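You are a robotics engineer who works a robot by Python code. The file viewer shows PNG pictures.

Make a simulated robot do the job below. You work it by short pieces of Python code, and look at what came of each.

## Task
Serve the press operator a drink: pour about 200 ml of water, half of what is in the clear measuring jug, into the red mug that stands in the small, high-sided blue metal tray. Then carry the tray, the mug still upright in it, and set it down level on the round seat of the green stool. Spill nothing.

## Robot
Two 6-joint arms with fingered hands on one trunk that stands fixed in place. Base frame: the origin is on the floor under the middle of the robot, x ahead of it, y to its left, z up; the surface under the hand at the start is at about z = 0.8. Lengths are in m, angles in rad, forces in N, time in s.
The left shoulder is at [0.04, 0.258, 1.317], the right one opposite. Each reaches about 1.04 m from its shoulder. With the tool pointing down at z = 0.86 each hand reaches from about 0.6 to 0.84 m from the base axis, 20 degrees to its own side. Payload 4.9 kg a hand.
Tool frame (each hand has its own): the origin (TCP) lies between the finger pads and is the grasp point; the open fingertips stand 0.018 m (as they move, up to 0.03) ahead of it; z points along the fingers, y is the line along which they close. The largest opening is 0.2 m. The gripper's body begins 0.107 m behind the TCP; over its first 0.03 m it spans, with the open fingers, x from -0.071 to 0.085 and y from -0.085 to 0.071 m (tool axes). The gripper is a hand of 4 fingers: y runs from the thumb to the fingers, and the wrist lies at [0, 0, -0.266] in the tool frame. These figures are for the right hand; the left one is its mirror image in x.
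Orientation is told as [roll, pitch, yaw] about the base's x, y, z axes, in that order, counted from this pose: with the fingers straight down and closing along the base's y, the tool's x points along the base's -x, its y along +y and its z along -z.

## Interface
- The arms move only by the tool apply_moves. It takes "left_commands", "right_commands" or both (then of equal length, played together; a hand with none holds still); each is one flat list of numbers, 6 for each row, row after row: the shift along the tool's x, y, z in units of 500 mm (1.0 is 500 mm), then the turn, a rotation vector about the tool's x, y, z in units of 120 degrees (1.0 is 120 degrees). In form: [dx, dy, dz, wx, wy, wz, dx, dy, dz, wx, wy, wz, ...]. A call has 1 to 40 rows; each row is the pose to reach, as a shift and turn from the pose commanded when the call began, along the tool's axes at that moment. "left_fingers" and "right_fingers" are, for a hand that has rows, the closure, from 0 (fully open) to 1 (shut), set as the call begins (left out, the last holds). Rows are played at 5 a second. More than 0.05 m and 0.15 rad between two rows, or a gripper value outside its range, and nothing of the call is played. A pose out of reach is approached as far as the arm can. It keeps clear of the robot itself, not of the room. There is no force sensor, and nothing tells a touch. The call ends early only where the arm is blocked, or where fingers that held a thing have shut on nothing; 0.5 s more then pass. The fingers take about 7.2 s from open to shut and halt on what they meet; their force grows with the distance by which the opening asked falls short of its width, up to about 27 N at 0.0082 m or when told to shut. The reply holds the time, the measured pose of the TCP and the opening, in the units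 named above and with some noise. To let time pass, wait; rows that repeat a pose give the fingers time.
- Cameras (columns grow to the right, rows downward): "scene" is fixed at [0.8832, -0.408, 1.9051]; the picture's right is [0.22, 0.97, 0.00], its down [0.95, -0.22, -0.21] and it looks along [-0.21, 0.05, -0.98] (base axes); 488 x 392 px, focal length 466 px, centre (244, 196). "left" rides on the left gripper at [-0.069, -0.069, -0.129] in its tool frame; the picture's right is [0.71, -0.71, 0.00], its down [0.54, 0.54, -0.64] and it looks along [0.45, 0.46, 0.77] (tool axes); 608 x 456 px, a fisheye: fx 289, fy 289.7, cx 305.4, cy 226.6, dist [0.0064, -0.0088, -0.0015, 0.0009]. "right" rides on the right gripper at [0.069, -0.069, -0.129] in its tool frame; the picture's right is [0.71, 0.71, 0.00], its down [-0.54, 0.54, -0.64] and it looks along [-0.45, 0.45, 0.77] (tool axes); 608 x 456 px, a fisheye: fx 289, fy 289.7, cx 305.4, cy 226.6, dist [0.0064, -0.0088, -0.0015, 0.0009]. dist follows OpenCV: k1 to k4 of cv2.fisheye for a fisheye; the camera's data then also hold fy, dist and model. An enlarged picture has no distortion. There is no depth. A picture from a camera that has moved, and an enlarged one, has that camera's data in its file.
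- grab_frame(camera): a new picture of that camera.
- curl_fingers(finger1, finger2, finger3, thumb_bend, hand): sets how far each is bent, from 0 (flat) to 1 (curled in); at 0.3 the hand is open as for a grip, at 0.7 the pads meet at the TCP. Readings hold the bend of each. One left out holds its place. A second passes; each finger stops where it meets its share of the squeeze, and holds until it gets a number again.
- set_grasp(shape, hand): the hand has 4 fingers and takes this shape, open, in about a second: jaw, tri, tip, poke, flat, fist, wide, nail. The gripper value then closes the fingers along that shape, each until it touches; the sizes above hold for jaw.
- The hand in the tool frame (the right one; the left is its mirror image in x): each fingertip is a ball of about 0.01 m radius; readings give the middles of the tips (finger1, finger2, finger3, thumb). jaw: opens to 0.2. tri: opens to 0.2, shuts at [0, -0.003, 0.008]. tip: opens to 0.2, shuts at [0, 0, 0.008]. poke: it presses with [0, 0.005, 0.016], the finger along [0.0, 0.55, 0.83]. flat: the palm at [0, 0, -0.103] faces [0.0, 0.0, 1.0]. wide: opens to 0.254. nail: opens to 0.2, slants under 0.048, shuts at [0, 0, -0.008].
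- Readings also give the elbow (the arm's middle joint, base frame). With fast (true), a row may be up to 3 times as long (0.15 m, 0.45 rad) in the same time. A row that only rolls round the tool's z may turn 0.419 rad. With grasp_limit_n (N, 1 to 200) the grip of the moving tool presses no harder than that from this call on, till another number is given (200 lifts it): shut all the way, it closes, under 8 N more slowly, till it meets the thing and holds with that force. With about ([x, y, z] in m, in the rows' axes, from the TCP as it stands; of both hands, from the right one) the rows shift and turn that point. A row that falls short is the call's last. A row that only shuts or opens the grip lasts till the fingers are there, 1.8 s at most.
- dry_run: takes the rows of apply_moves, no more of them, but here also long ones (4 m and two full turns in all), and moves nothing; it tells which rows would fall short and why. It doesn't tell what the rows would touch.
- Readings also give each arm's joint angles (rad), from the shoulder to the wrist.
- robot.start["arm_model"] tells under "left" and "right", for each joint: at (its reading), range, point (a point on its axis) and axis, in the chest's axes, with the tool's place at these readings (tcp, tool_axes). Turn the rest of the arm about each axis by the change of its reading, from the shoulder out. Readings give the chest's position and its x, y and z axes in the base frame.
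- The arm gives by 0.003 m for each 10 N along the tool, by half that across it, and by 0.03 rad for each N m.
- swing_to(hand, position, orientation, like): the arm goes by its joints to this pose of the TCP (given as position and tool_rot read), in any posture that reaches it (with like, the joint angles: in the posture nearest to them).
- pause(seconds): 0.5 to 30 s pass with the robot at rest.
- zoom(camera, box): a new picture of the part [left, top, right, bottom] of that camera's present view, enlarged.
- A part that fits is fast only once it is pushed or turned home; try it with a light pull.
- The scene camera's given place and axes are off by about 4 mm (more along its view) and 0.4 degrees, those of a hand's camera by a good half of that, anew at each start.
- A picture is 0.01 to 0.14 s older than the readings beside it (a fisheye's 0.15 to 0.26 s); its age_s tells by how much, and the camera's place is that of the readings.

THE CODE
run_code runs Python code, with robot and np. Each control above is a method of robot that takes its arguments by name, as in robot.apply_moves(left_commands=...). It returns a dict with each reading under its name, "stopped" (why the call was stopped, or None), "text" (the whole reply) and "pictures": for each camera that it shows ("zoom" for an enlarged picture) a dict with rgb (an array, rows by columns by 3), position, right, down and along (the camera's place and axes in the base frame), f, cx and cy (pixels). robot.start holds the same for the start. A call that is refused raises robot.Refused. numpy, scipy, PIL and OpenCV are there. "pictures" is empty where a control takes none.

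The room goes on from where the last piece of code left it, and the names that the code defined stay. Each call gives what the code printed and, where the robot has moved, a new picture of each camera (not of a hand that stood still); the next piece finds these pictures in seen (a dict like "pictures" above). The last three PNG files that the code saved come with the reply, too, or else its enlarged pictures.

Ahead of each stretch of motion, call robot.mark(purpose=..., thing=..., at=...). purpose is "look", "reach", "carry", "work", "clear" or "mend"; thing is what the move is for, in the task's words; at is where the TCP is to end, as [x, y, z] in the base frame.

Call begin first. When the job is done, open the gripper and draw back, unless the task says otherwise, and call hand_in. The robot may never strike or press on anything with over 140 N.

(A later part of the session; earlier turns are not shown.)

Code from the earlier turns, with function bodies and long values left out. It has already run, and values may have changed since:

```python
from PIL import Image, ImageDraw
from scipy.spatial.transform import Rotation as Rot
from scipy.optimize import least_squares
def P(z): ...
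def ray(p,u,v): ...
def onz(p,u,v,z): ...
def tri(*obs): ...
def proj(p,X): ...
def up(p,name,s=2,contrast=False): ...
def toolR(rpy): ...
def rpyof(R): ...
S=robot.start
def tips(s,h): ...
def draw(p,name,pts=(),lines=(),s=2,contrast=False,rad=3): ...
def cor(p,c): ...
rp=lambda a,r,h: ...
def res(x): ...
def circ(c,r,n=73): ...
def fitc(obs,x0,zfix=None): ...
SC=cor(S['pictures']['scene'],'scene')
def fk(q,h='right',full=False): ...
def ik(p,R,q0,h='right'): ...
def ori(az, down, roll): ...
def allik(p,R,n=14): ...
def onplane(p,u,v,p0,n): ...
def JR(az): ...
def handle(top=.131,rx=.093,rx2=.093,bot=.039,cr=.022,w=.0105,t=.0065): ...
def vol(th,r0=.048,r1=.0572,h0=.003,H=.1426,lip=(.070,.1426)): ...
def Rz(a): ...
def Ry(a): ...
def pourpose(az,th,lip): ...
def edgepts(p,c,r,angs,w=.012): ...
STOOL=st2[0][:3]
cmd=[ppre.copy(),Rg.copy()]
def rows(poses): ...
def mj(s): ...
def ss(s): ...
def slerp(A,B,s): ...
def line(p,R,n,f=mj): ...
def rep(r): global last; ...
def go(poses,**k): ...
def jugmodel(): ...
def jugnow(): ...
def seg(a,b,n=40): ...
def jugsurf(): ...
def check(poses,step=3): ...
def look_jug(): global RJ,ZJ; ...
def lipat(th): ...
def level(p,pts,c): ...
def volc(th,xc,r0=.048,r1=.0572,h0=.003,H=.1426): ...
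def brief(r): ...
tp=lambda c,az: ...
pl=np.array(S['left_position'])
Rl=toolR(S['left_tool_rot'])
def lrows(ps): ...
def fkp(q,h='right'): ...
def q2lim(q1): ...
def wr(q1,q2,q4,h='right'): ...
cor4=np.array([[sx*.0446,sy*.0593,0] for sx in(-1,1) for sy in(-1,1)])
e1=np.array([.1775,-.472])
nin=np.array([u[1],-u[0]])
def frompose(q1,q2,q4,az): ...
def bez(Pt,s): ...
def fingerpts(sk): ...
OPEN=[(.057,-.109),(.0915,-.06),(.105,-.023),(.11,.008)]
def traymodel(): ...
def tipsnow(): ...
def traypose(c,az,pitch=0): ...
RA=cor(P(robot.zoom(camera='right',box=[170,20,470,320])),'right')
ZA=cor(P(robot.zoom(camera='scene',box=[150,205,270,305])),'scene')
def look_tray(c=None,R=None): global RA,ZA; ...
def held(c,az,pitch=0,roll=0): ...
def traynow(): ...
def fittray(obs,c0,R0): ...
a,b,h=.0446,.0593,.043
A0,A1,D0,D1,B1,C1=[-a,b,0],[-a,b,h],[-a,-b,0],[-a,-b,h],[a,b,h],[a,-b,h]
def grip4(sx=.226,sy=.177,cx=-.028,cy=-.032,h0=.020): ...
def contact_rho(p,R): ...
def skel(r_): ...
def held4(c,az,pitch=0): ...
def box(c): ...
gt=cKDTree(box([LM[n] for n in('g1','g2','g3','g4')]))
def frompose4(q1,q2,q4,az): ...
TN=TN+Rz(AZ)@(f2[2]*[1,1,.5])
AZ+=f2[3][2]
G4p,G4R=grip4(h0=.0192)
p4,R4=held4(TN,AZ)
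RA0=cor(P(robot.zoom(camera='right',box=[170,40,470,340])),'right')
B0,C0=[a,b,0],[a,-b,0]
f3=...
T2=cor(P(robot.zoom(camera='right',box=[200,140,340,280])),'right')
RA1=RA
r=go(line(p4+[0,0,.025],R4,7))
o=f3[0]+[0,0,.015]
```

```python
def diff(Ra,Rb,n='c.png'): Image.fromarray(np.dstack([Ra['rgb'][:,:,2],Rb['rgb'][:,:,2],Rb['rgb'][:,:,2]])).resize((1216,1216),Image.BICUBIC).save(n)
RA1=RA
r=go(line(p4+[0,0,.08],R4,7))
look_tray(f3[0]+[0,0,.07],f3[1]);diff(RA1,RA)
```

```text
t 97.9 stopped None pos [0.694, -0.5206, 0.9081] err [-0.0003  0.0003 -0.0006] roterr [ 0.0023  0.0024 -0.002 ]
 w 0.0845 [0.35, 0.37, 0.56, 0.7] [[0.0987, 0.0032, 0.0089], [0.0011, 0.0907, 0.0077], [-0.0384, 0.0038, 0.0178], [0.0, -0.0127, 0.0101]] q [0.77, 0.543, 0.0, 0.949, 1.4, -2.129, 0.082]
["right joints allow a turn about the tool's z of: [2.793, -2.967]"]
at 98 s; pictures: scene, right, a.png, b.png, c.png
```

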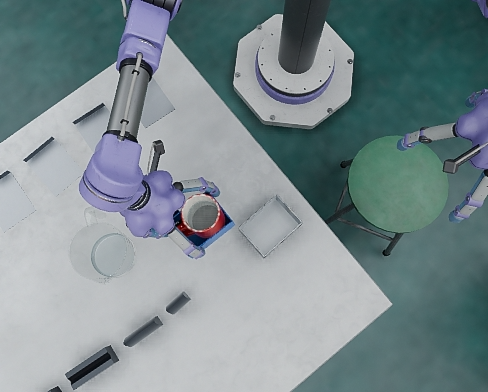

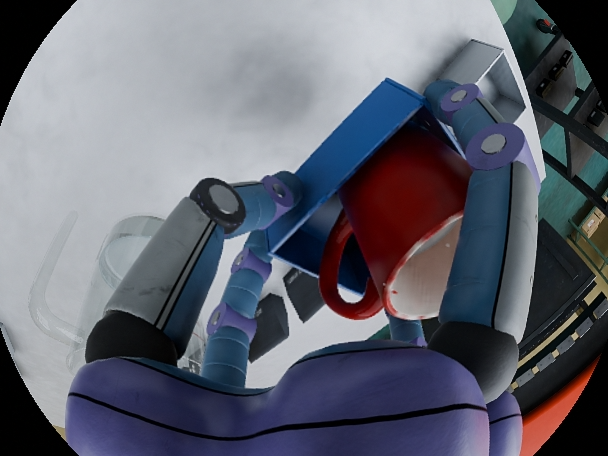

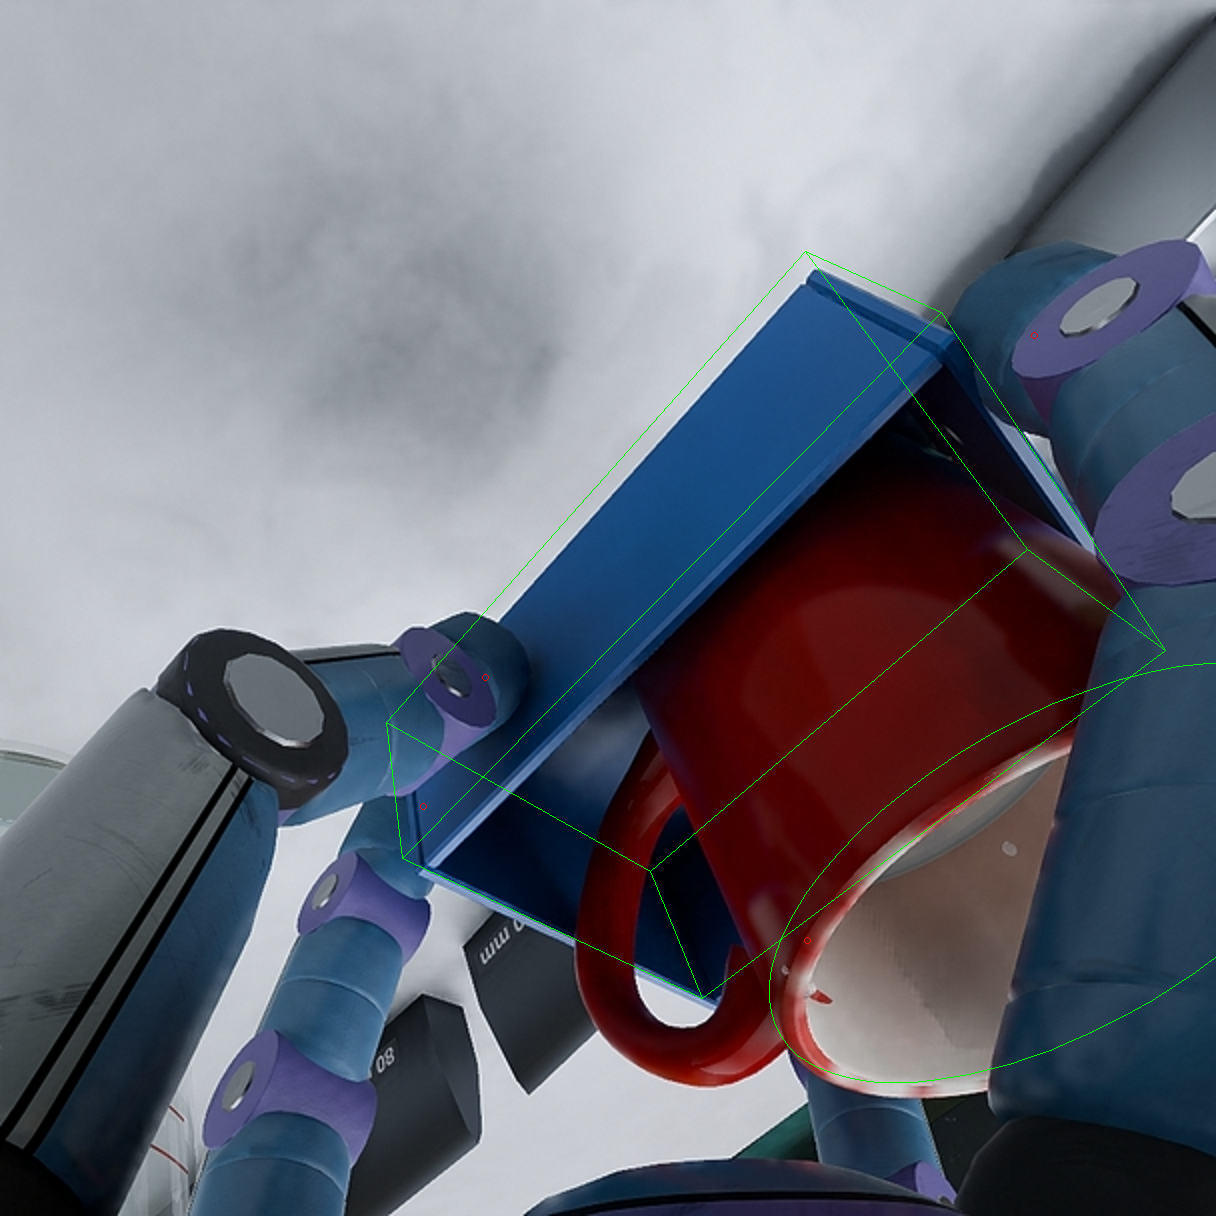

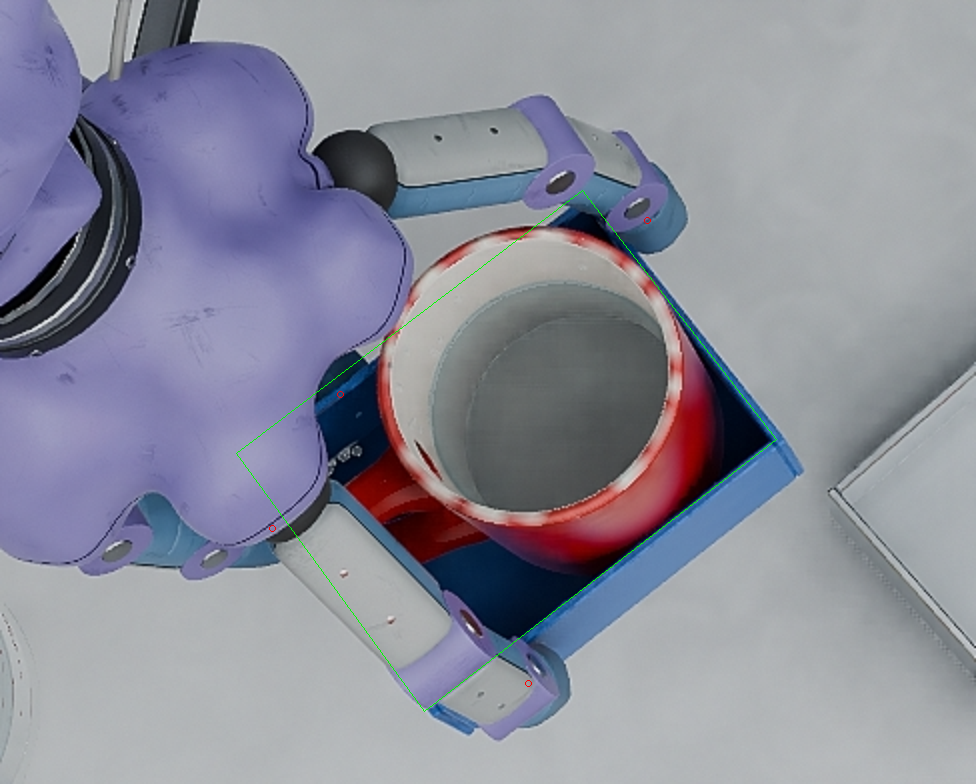

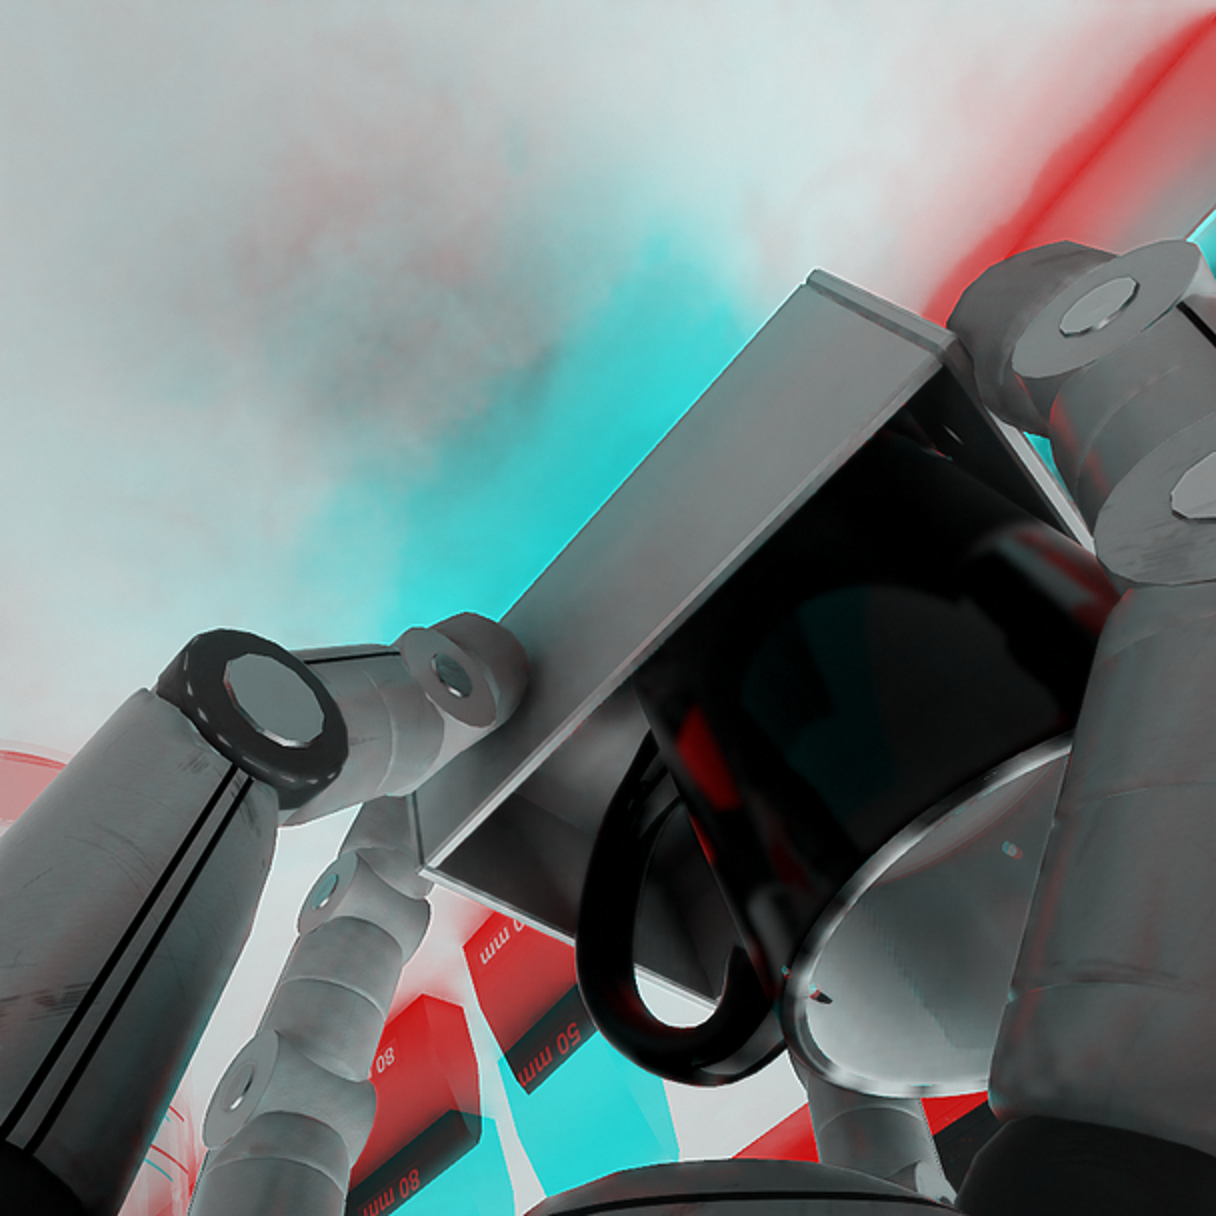

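```python
f4=fittray([(RA,A0,(815,268)),(RA,A1,(958,334)),(RA,D1,(418,874)),(RA,C1,(717,1011)),(ZA,B1,(781,440)),(ZA,B0,(804,473)),(ZA,C0,(471,737)),(ZA,C1,(429,712))],f3[0]+[0,0,.07],Rz(AZ));print(f4[2:])
pm=np.array(last['right_position']);Rm=toolR(last['right_tool_rot'])
G_R=f4[1].T@Rm;G_p=f4[1].T@(pm-f4[0]);print('tips',(tips(last,'right')-f4[0])@f4[1],'wrist',G_p-.2657*G_R[:,2])
COM=np.array([.001,.009,.032]);wv=COM-(G_p-.2657*G_R[:,2]);DG=np.degrees(np.arctan2(wv[1],wv[0]));print(DG)
def Bm(az,dl): return Rz(az+DG)@Ry(-dl)@Rz(-DG)
def heldd(c,az,dl=0):
    B=Bm(az,dl);return np.array(c)+B@G_p,B@G_R
def fromq(q1,q2,q4,az,dl):
    p,R=heldd([0,0,0],az,dl);return wr(q1,q2,q4)-(p-.2657*R[:,2])
SZ=.4525;edge=circ(np.r_[STOOL[:2],SZ],.159,721)
def gap(c,B):
    X=(edge-c)@B;m=(abs(X[:,0])<a)&(abs(X[:,1])<b);g1=(-X[m,2]).min() if m.any() else 1
    K=c+cor4@B.T;m=np.linalg.norm((K-STOOL)[:,:2],axis=1)<.159
    return min(g1,(K[m,2]-SZ).min() if m.any() else 1)
for dl in (0,3,5,7):
  for q4 in (.27,.31):
    az=57-DG;Q1=np.arange(.42,.62,.001);q1=Q1[np.argmin([abs(gap(fromq(v,q2lim(v)+.002,q4,az,dl),Bm(az,dl))) for v in Q1])];q2=q2lim(q1)+.002
    cs=[fromq(q1+d,q2+.25*d,q4+1.2*d,az,dl) for d in (.2,.15,.1,.05,.02,0)]
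    W=[heldd([.73,-.1,.872],az,0)]+[heldd(c,az,dl) for c in cs];com=cs[-1]+Bm(az,dl)@COM
    print(dl,q4,cs[-1],np.linalg.norm((com-STOOL)[:2]).round(3),np.degrees(np.arctan2(*(STOOL-com)[1::-1])).round(),brief(robot.dry_run(right_commands=rows(W))))
```

```text
(array([0.0031, 0.0004, 0.0031]), array([ 3.0238, -5.0886,  3.0758]), np.float64(7.017779542555672))
tips [[-0.0295  0.0687  0.0358]
 [ 0.052  -0.0339  0.0368]
 [-0.0345 -0.0663  0.0108]
 [-0.05   -0.028   0.0208]] wrist [-0.0753 -0.0597  0.2939]
41.97126655735565
0 0.27 [ 0.587  -0.0031  0.4524] 0.148 63.0 ['every row is in reach']
0 0.31 [ 0.5878 -0.0084  0.4526] 0.153 64.0 ['every row is in reach']
3 0.27 [0.591  0.0079 0.4535] 0.138 63.0 ["right hand would fall short: row 7 (row 7: the arm would meet the robot's body; short by 0.003 m and 0.0 rad; another posture of the arm reaches the last pose)"]
3 0.31 [0.5912 0.0023 0.4532] 0.143 64.0 ['every row is in reach']
5 0.27 [0.5931 0.0149 0.4544] 0.132 62.0 ['every row is in reach']
5 0.31 [0.5933 0.0093 0.4541] 0.137 63.0 ['every row is in reach']
7 0.27 [0.5957 0.022  0.4562] 0.126 61.0 ['every row is in reach']
7 0.31 [0.5959 0.0164 0.4559] 0.131 63.0 ['every row is in reach']
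at 98 s; pictures: scene
```

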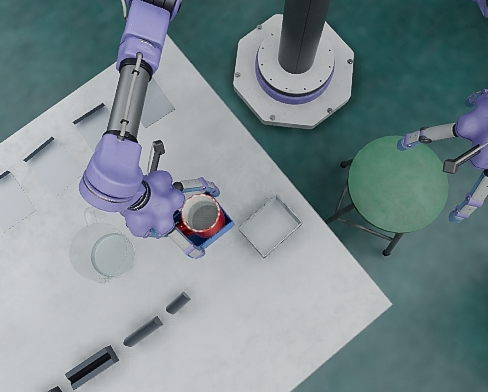

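```python
from scipy.interpolate import CubicSpline
AZS=20;DL=3.5
HS=[(x_,.012) for x_ in fingerpts([skel(v) for v in(.099,.091,.038,.013)])]+[(np.array([.055*np.cos(t),.055*np.sin(t),-.135]),.032) for t in np.arange(8)*np.pi/4]+[(np.array([.069,-.069,-.129]),.022),(np.array([0,0,-.2]),.05),(np.array([0,0,-.266]),.065)]
HP=np.array([x_ for x_,_ in HS]);HR=np.array([x_ for _,x_ in HS])
LP=np.vstack([fingerpts([OPEN]*4),HP[72:]])*[-1,1,1]@Rl.T+pl
TP=np.vstack([seg(u_,v_,8) for L in traymodel()[:2] for u_,v_ in zip(L,L[1:])])
def dtab(X):
    d=-(X[:,:2]-e1)@nin;dz=np.maximum(X[:,2]-.804,0)+np.maximum(.70-X[:,2],0);return np.hypot(np.maximum(d,0),dz)
def chk2(path,step=3):
    q=np.array(last['right_joint angles'])
    for i,(p,R) in enumerate(path):
        q,er=ik(p,R,q);B=R@G_R.T;c=p-B@G_p;Ps=fk(q,full=True)[2]
        X=np.vstack([p+HP@R.T,c+TP@B.T,seg(Ps[3],Ps[5],10)]);rad=np.r_[HR,np.zeros(len(TP)),[.05]*10]
        dl_=(np.linalg.norm(X[:,None]-LP[None],axis=2)-rad[:,None]-HR[None]).min()
        if i%step==0 or i==len(path)-1: print(i,c,q[[0,1,3,4,5,6]].round(2),round(er,4),'q2m',round(q[1]-q2lim(q[0]),3),'table',(dtab(X)-rad).min().round(3),'grey',(gt.query(X)[0]-rad).min().round(3),'left',dl_.round(3),'seat',round(gap(c,B),4))
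q4=.30;Q1=np.arange(.42,.62,.0005);q1=Q1[np.argmin([abs(gap(fromq(v,q2lim(v)+.002,q4,AZS,DL),Bm(AZS,DL))) for v in Q1])];q2=q2lim(q1)+.002
cN,BN=traynow()
sph=lambda d,k:fromq(q1+d,q2+k*d,q4+1.5*d,AZS,DL*(1-ss((d-.03)/.12)))
WP=np.array([cN,[.715,-.30,.884],[.715,-.16,.868],[.72,-.085,.80],[.725,-.03,.70],sph(.15,-.05),sph(.08,-.02),sph(.035,0)])
sP=np.r_[0,np.cumsum(np.linalg.norm(np.diff(WP,axis=0),axis=1))];cs_=CubicSpline(sP,WP,bc_type='natural');print(WP,sP[-1])
N=40;path=[]
for i in range(1,N+1):
    u_=i/N;s=(.6*ss(u_)+.4*mj(u_));c=cs_(s*sP[-1]);B=slerp(BN,Bm(AZS,DL*ss((u_-.7)/.3)),ss(u_/.2));path.append((c+B@G_p,B@G_R))
chk2(path,2);print(np.abs(np.diff([p for p,R in path],2,axis=0)).max()/.04)
print(brief(robot.dry_run(right_commands=rows(path))))
```

```text
[[ 0.7182 -0.4746  0.8814]
 [ 0.715  -0.3     0.884 ]
 [ 0.715  -0.16    0.868 ]
 [ 0.72   -0.085   0.8   ]
 [ 0.725  -0.03    0.7   ]
 [ 0.7022 -0.006   0.6026]
 [ 0.6546  0.0032  0.5288]
 [ 0.6175  0.0096  0.4858]] 0.7794694516681357
0 [ 0.7182 -0.4737  0.8814] [ 0.77  0.54  0.96  1.4  -2.13  0.09] 0.0 q2m 0.836 table 0.071 grey 0.042 left 0.359 seat 1
2 [ 0.718  -0.4661  0.8815] [ 0.76  0.52  0.99  1.38 -2.16  0.16] 0.0 q2m 0.816 table 0.073 grey 0.04 left 0.353 seat 1
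4 [ 0.7177 -0.4499  0.8816] [ 0.74  0.49  1.05  1.36 -2.22  0.27] 0.0 q2m 0.779 table 0.075 grey 0.038 left 0.338 seat 1
6 [ 0.7172 -0.4248  0.8818] [ 0.72  0.45  1.12  1.35 -2.27  0.37] 0.0 q2m 0.73 table 0.077 grey 0.036 left 0.312 seat 1
8 [ 0.7165 -0.3907  0.8821] [ 0.7   0.4   1.18  1.34 -2.32  0.46] 0.0 q2m 0.673 table 0.078 grey 0.036 left 0.279 seat 1
10 [ 0.7157 -0.348   0.8828] [ 0.68  0.33  1.25  1.33 -2.37  0.54] 0.0 q2m 0.6 table 0.079 grey 0.037 left 0.24 seat 1
12 [ 0.715  -0.2968  0.8841] [ 0.66  0.24  1.31  1.3  -2.42  0.63] 0.0 q2m 0.504 table 0.08 grey 0.038 left 0.193 seat 1
14 [ 0.7144 -0.2388  0.8847] [ 0.65  0.13  1.35  1.23 -2.46  0.7 ] 0.0 q2m 0.389 table 0.081 grey 0.039 left 0.139 seat 1
16 [ 0.7146 -0.1792  0.8756] [ 0.64  0.01  1.36  1.1  -2.44  0.7 ] 0.0 q2m 0.264 table 0.072 grey 0.036 left 0.084 seat 1
18 [ 0.7164 -0.1257  0.8448] [ 0.62 -0.1   1.3   0.91 -2.3   0.62] 0.0 q2m 0.153 table 0.044 grey 0.05 left 0.054 seat 1
20 [ 0.7204 -0.082   0.796 ] [ 0.6  -0.17  1.19  0.71 -2.09  0.51] 0.0 q2m 0.077 table 0.037 grey 0.054 left 0.018 seat 1
22 [ 0.725  -0.0484  0.742 ] [ 0.62 -0.21  1.02  0.56 -1.86  0.41] 0.0 q2m 0.042 table 0.032 grey 0.077 left 0.003 seat 0.2895
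24 [ 0.7239 -0.0253  0.6863] [ 0.65 -0.23  0.82  0.45 -1.64  0.34] 0.0 q2m 0.033 table 0.052 grey 0.09 left 0.037 seat 0.2338
26 [ 0.7133 -0.0113  0.6326] [ 0.68 -0.23  0.63  0.36 -1.43  0.27] 0.0 q2m 0.037 table 0.06 grey 0.108 left 0.088 seat 0.1801
28 [ 0.6943 -0.0037  0.5868] [ 0.69 -0.23  0.48  0.3  -1.26  0.22] 0.0 q2m 0.039 table 0.075 grey 0.134 left 0.135 seat 0.1343
30 [0.6716 0.0006 0.5509] [ 0.67 -0.23  0.4   0.27 -1.14  0.18] 0.0 q2m 0.034 table 0.088 grey 0.145 left 0.177 seat 0.098
32 [0.6505 0.0039 0.5238] [ 0.64 -0.23  0.38  0.25 -1.06  0.14] 0.0 q2m 0.025 table 0.1 grey 0.156 left 0.211 seat 0.0704
34 [0.634  0.0067 0.5045] [ 0.61 -0.23  0.37  0.24 -1.    0.11] 0.0 q2m 0.018 table 0.112 grey 0.164 left 0.237 seat 0.0507
36 [0.6232 0.0086 0.4922] [ 0.59 -0.23  0.36  0.24 -0.95  0.08] 0.0 q2m 0.014 table 0.116 grey 0.17 left 0.254 seat 0.0381
38 [0.6181 0.0095 0.4865] [ 0.58 -0.23  0.35  0.25 -0.93  0.07] 0.0 q2m 0.013 table 0.118 grey 0.173 left 0.262 seat 0.0322
39 [0.6175 0.0096 0.4858] [ 0.58 -0.23  0.35  0.25 -0.93  0.06] 0.0 q2m 0.013 table 0.118 grey 0.173 left 0.263 seat 0.0315
0.15641629893995979
['every row is in reach']
at 98 s; pictures: scene
```

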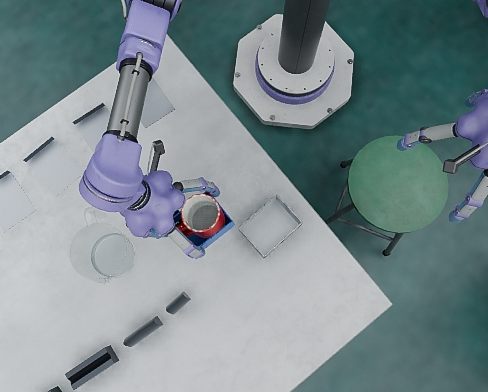

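```python
LP0=np.vstack([fingerpts([OPEN]*4),HP[72:]])*[-1,1,1]
pl0=np.array([.7369,.0283,1.0963]);Rl0=toolR([0,0,-.4524]);wl=pl0-.2657*Rl0[:,2]
def lpose(s):
    R=Ry(-12*s)@Rl0;return wl+s*np.array([0,.05,0])+.2657*R[:,2],R
pl1,Rl1=lpose(1);LP=LP0@Rl1.T+pl1;print(pl1,ik(pl1,Rl1,S['left_joint angles'],'left'))
chk2(path[14:27],2)
lpath=[lpose(mj(i/12)) for i in range(1,41)]
lr=np.concatenate([np.r_[Rl0.T@(p-pl0)/.5,Rot.from_matrix(Rl0.T@R).as_rotvec()/np.radians(120)] for p,R in lpath]).tolist()
print(brief(robot.dry_run(right_commands=rows(path),left_commands=lr)))
```

```text
[0.7921 0.0783 1.1021] (array([ 1.1474, -0.2836,  0.    ,  0.9121,  0.7189, -2.3755,  2.191 ]), np.float64(6.392530219014403e-10))
0 [ 0.7144 -0.2388  0.8847] [ 0.65  0.13  1.35  1.23 -2.46  0.7 ] 0.0 q2m 0.389 table 0.081 grey 0.039 left 0.194 seat 1
2 [ 0.7146 -0.1792  0.8756] [ 0.64  0.01  1.36  1.1  -2.44  0.7 ] 0.0 q2m 0.264 table 0.072 grey 0.036 left 0.138 seat 1
4 [ 0.7164 -0.1257  0.8448] [ 0.62 -0.1   1.3   0.91 -2.3   0.62] 0.0 q2m 0.153 table 0.044 grey 0.05 left 0.098 seat 1
6 [ 0.7204 -0.082   0.796 ] [ 0.6  -0.17  1.19  0.71 -2.09  0.51] 0.0 q2m 0.077 table 0.037 grey 0.054 left 0.086 seat 1
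8 [ 0.725  -0.0484  0.742 ] [ 0.62 -0.21  1.02  0.56 -1.86  0.41] 0.0 q2m 0.042 table 0.032 grey 0.077 left 0.063 seat 0.2895
10 [ 0.7239 -0.0253  0.6863] [ 0.65 -0.23  0.82  0.45 -1.64  0.34] 0.0 q2m 0.033 table 0.052 grey 0.09 left 0.077 seat 0.2338
12 [ 0.7133 -0.0113  0.6326] [ 0.68 -0.23  0.63  0.36 -1.43  0.27] 0.0 q2m 0.037 table 0.06 grey 0.108 left 0.116 seat 0.1801
['every row is in reach']
at 98 s; pictures: scene
```

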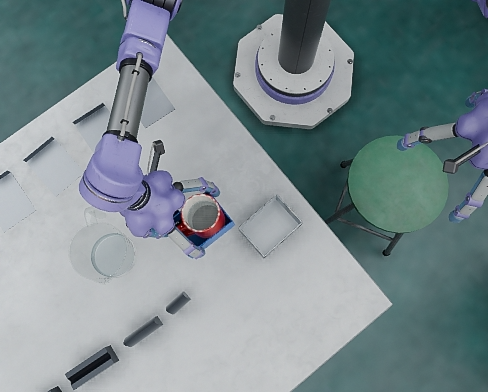

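```python
RA1=RA
robot.mark(purpose='carry',thing='blue metal tray with the mug',at=heldd(sph(0,0),AZS,DL)[0].tolist())
r=go(path,left_commands=lr)
def look_seat(c,B,L=True):
    global RA,ZA,LA
    Ls_=[c+h_@B.T for h_ in traymodel()]
    RA=cor(P(robot.zoom(camera='right',box=[170,40,470,340])),'right');draw(RA,'a.png',lines=Ls_[:2]+[edge[380:640]])
    u,v=proj(SC,c)[0];ZA=cor(P(robot.zoom(camera='scene',box=[int(u-50),int(v-42),int(u+50),int(v+38)])),'scene');draw(ZA,'b.png',pts=[c+B@(COM*[1,1,0])],lines=Ls_[1:2]+[edge])
    Lf=cor(robot.grab_frame(camera='left')['pictures']['left'],'left');u,v=proj(Lf,c)[0];v=max(v,48)
    LA=cor(P(robot.zoom(camera='left',box=[int(u-52),int(v-48),int(u+52),int(v+56)])),'left');draw(LA,'c.png',pts=[c+B@(COM*[1,1,0])],lines=Ls_[:2]+[edge])
look_seat(*traynow())
```

```text
t 106.7 stopped None pos [0.5916, -0.0328, 0.5162] err [0.0012 0.0007 0.0011] roterr [ 0.0007  0.0023 -0.0032]
 w 0.0844 [0.35, 0.37, 0.56, 0.7] [[0.0987, 0.0032, 0.0089], [0.0012, 0.0915, 0.0078], [-0.0384, 0.0038, 0.0178], [0.0, -0.0127, 0.0101]] q [0.571, -0.229, 0.0, 0.365, 0.248, -0.939, 0.07]
["left joints allow a turn about the tool's z of: [5.061, -0.698]", "right joints allow a turn about the tool's z of: [2.967, -2.967]"]
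at 107 s; pictures: scene, right, left, a.png, b.png, c.png
```

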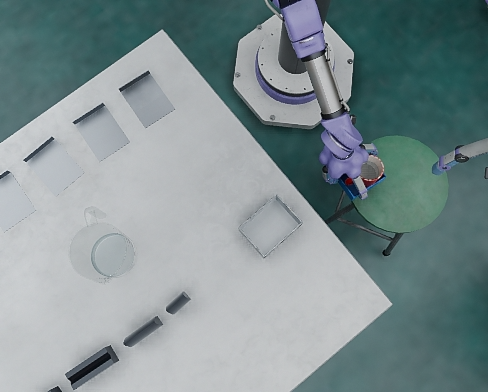

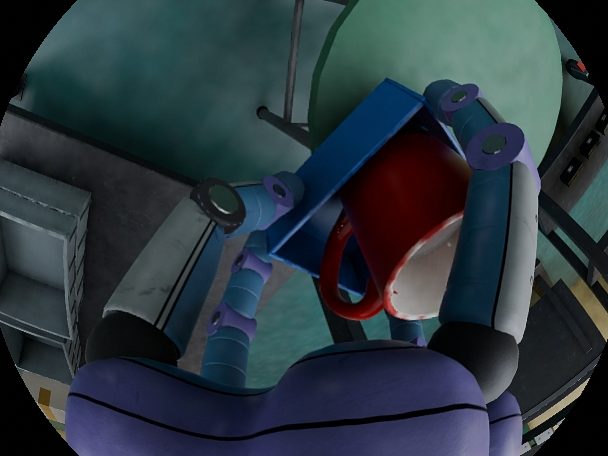

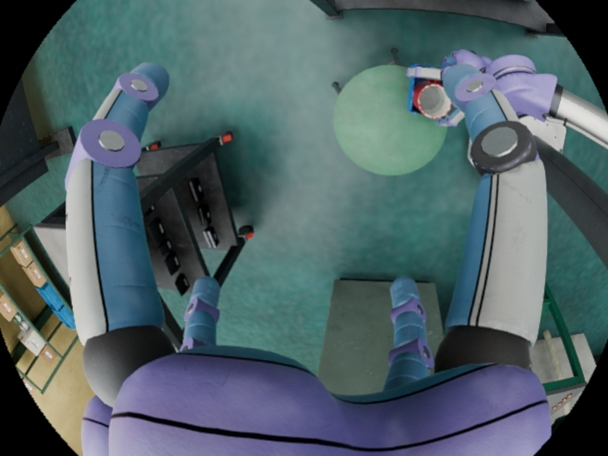

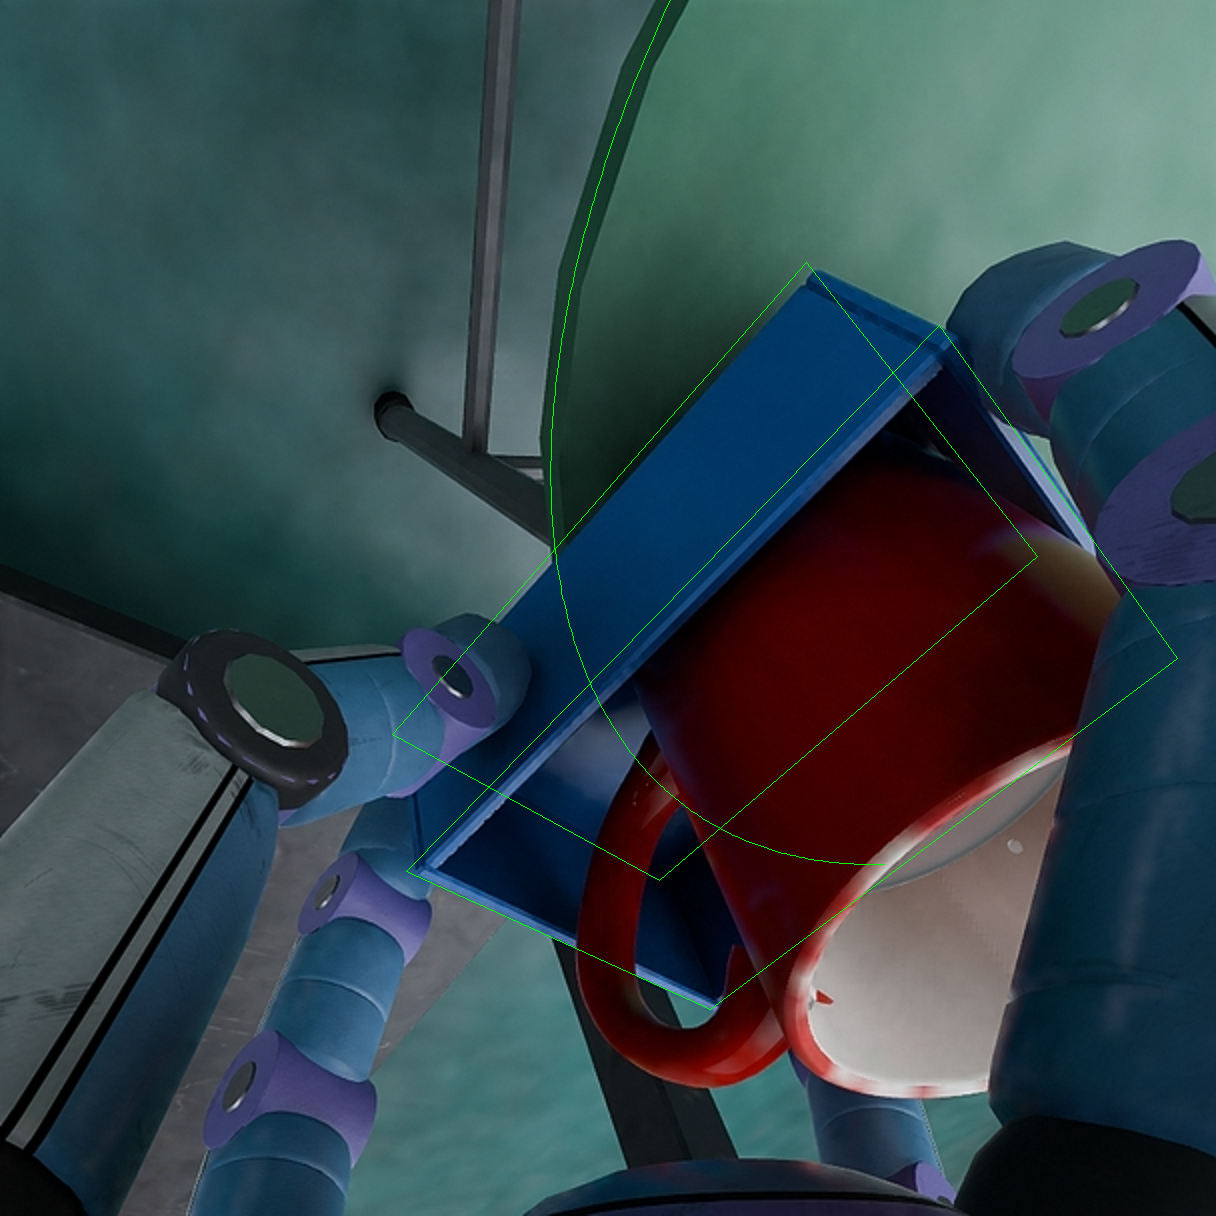

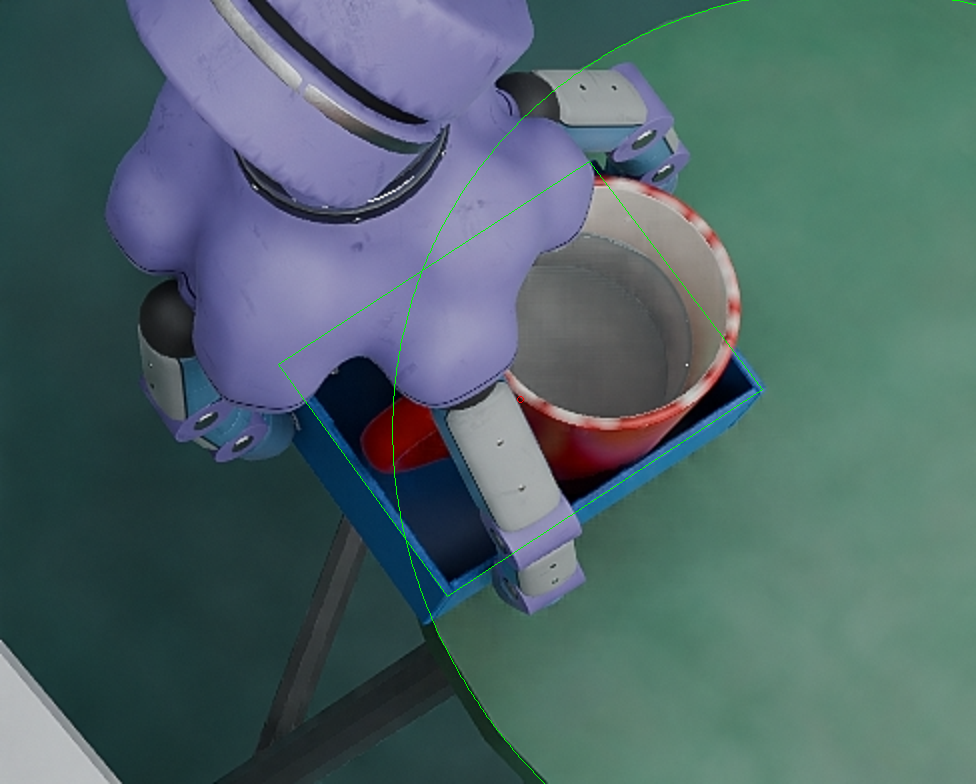

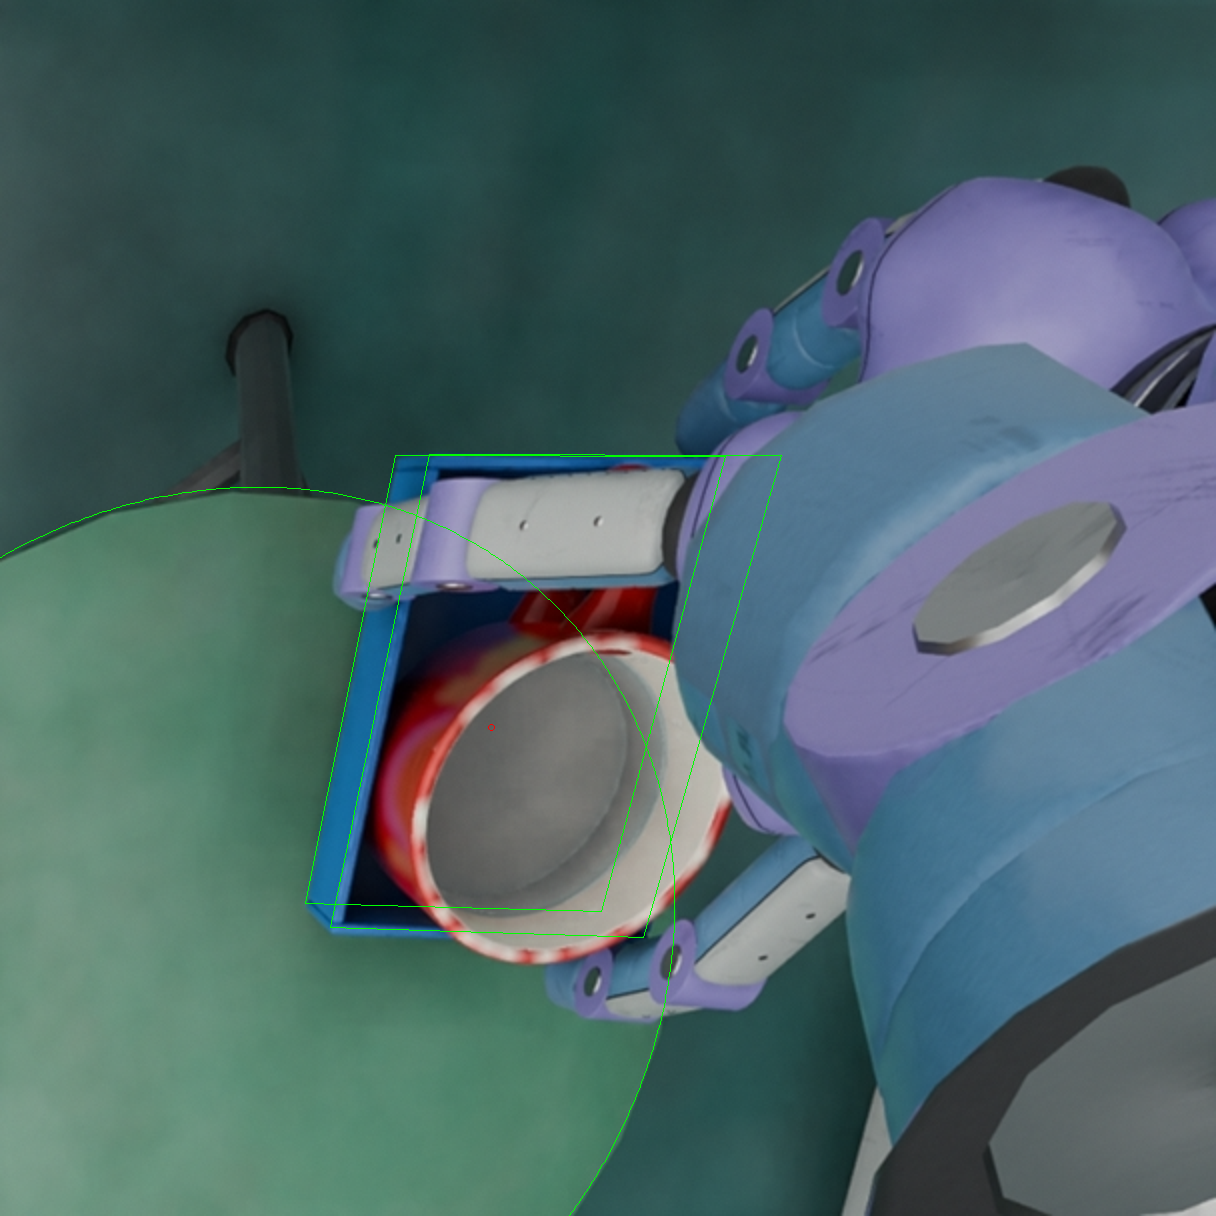

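```python
RS1=cor(P(robot.zoom(camera='right',box=[280,0,440,160])),'right');RS2=cor(P(robot.zoom(camera='right',box=[480,15,590,170])),'right')
def vis(p,angs,z=.454):
    uv=proj(p,np.array([np.r_[STOOL[:2],z]+.159*np.array([np.cos(t),np.sin(t),0]) for t in np.radians(angs)]));return [(int(t),*q.round()) for t,q in zip(angs,uv) if 10<q[0]<598 and 10<q[1]<598]
print(np.array(vis(RS1,np.arange(0,360,5))));print(np.array(vis(RS2,np.arange(0,360,5))))
draw(RS1,'a.png',lines=[edge[280:560]],s=1);draw(RS2,'b.png',lines=[edge[20:300]],s=1)
```

```text
[[205. 285.  38.]
 [210. 242. 116.]
 [215. 207. 192.]
 [220. 179. 264.]
 [225. 157. 332.]
 [230. 142. 395.]
 [235. 133. 453.]
 [240. 129. 506.]
 [245. 129. 554.]
 [250. 133. 598.]]
[[ 45. 275. 585.]
 [ 50. 289. 570.]
 [ 55. 303. 553.]
 [ 60. 317. 536.]
 [ 65. 331. 517.]
 [ 70. 344. 497.]
 [ 75. 358. 475.]
 [ 80. 371. 453.]
 [ 85. 383. 429.]
 [ 90. 394. 404.]
 [ 95. 405. 378.]
 [100. 414. 351.]
 [105. 421. 323.]
 [110. 426. 294.]
 [115. 429. 266.]
 [120. 429. 238.]
 [125. 426. 211.]
 [130. 419. 185.]
 [135. 408. 162.]
 [140. 393. 143.]
 [145. 374. 127.]
 [150. 350. 117.]
 [155. 323. 112.]
 [160. 292. 113.]
 [165. 259. 121.]
 [170. 224. 134.]
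 [175. 188. 154.]
 [180. 152. 178.]
 [185. 118. 207.]
 [190.  86. 240.]
 [195.  56. 274.]
 [200.  29. 310.]]
at 107 s; pictures: a.png, b.png
```

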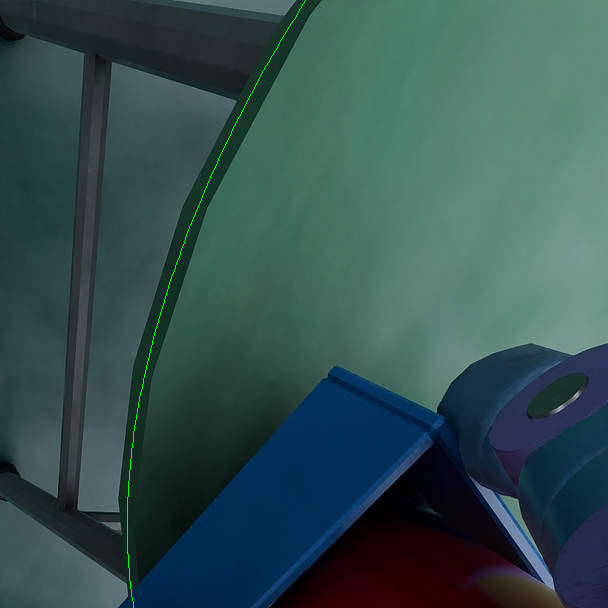

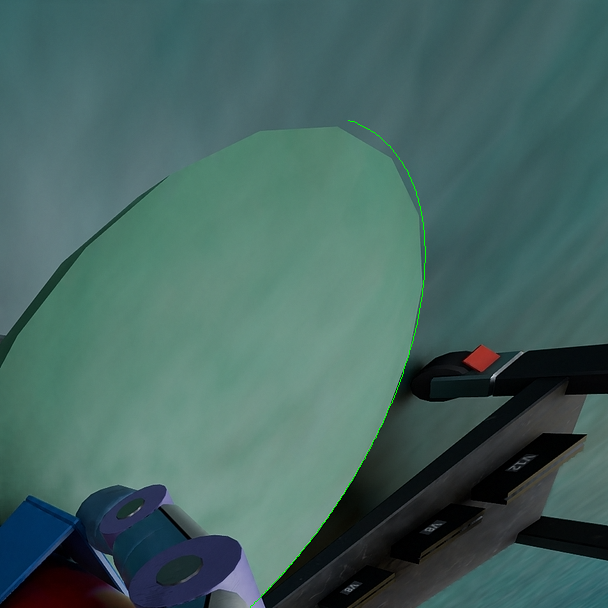

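```python
ob=[(RS1,1,edgepts(RS1,STOOL,.159,np.arange(205,246,2.5),.006)),(RS2,1,edgepts(RS2,STOOL,.159,np.arange(50,200,2.5),.008))]
print('free',fitc(ob,np.r_[STOOL,.159]))
s=least_squares(lambda x:[np.linalg.norm(onz(p,u_,v_,x[2])[:2]-x[:2])-.1588 for p,_,L in ob for u_,v_ in L],STOOL);print('R fixed',s.x,np.abs(s.fun).max(),s.fun[:17].round(4))
f5=fittray([(RA,A0,(815,268)),(RA,A1,(958,334)),(RA,D1,(419,874)),(RA,C1,(717,1011))],*traynow());print('tray by hand cam',f5[2:])
f6=fittray([(ZA,B1,(763,388)),(ZA,C1,(447,596)),(ZA,C0,(425,624)),(LA,B0,(307,905)),(LA,B1,(330,934)),(LA,C0,(396,456)),(LA,C1,(430,454))],*traynow());print('tray by scene+left',f6[2:])
```

```text
free (array([ 0.4888, -0.0111,  0.6417,  0.    ]), np.float64(0.0))
R fixed [0.6548 0.1375 0.4528] 0.004167817318913858 [-0.0004 -0.0009 -0.001  -0.0009 -0.0004 -0.0007 -0.0012 -0.0014 -0.0012 -0.0008 -0.001  -0.0015 -0.0018  0.0028  0.004   0.0042  0.0019]
tray by hand cam (array([ 0.0018,  0.0003, -0.0004]), array([-0.7274,  0.9055, -0.6151]), np.float64(1.7808561766315734))
tray by scene+left (array([-0.0003,  0.0004,  0.0008]), array([ 0.1154,  0.3064, -0.0517]), np.float64(4.757265581143201))
at 107 s; pictures: none, as the robot has not moved
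```

```python
STOOL=np.array([.653,.1385,.452]);SZ=.452;edge=circ(STOOL,.1588,721)
c0,B0_=traynow();cand={}
for DL in (3.5,4.5):
  for q4 in (.24,.27,.30):
    for m in (.002,.004):
        Q1=np.arange(.44,.60,.0005);q1=Q1[np.argmin([abs(gap(fromq(v,q2lim(v)+m,q4,AZS,DL),Bm(AZS,DL))+.001) for v in Q1])]
        c1=fromq(q1,q2lim(q1)+m,q4,AZS,DL);qs,_=ik(*cmd,last['right_joint angles']);qe=np.array([q1,q2lim(q1)+m,q4])
        pth=[]
        for i in range(1,16):
            s=mj(i/15);qq=qs[[0,1,3]]*(1-s)+qe*s;dl=3.5+(DL-3.5)*s;pth.append(heldd(fromq(*qq,AZS,dl),AZS,dl))
        cand[DL,q4,m]=pth;com=c1+Bm(AZS,DL)@COM
        print(DL,q4,m,c1,np.linalg.norm((com-STOOL)[:2]).round(4),brief(robot.dry_run(right_commands=rows(pth)))[0][:130])
```

```text
3.5 0.24 0.002 [0.581  0.0184 0.4521] 0.1358 every row is in reach
3.5 0.24 0.004 [0.5814 0.017  0.452 ] 0.1366 every row is in reach
3.5 0.27 0.002 [0.5814 0.0143 0.4519] 0.1389 every row is in reach
3.5 0.27 0.004 [0.5818 0.0129 0.4518] 0.1398 every row is in reach
3.5 0.3 0.002 [0.5817 0.0102 0.4518] 0.1423 every row is in reach
3.5 0.3 0.004 [0.5821 0.0088 0.4517] 0.1432 every row is in reach
4.5 0.24 0.002 [0.5819 0.0222 0.4528] 0.1326 every row is in reach
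4.5 0.24 0.004 [0.5824 0.0208 0.4528] 0.1335 every row is in reach
4.5 0.27 0.002 [0.5824 0.0181 0.4526] 0.1357 every row is in reach
4.5 0.27 0.004 [0.5828 0.0168 0.4525] 0.1366 every row is in reach
4.5 0.3 0.002 [0.5824 0.0139 0.4522] 0.1393 every row is in reach
4.5 0.3 0.004 [0.5828 0.0125 0.4522] 0.1402 every row is in reach
at 107 s; pictures: scene
```

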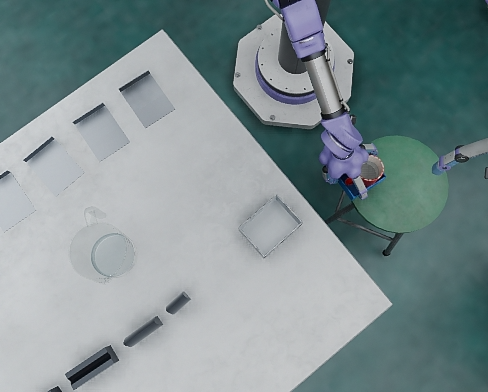

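```python
pth=cand[3.5,.24,.004];DL=3.5;RA1=RA
robot.mark(purpose='carry',thing='blue metal tray with the mug',at=pth[-1][0].tolist())
r=go(pth)
look_seat(*traynow());diff(RA1,RA,'a.png')
```

```text
t 109.8 stopped None pos [0.5605, -0.0267, 0.485] err [ 0.0062 -0.0006  0.0036] roterr [ 0.0153 -0.021  -0.0107]
 w 0.0826 [0.35, 0.36, 0.56, 0.7] [[0.0975, 0.002, 0.0096], [-0.0023, 0.0938, 0.0069], [-0.0384, 0.0038, 0.0178], [-0.0001, -0.0086, 0.0087]] q [0.515, -0.23, 0.0, 0.349, 0.222, -0.826, 0.028]
["right joints allow a turn about the tool's z of: [2.967, -2.967]"]
at 110 s; pictures: scene, right, b.png, c.png, a.png
```

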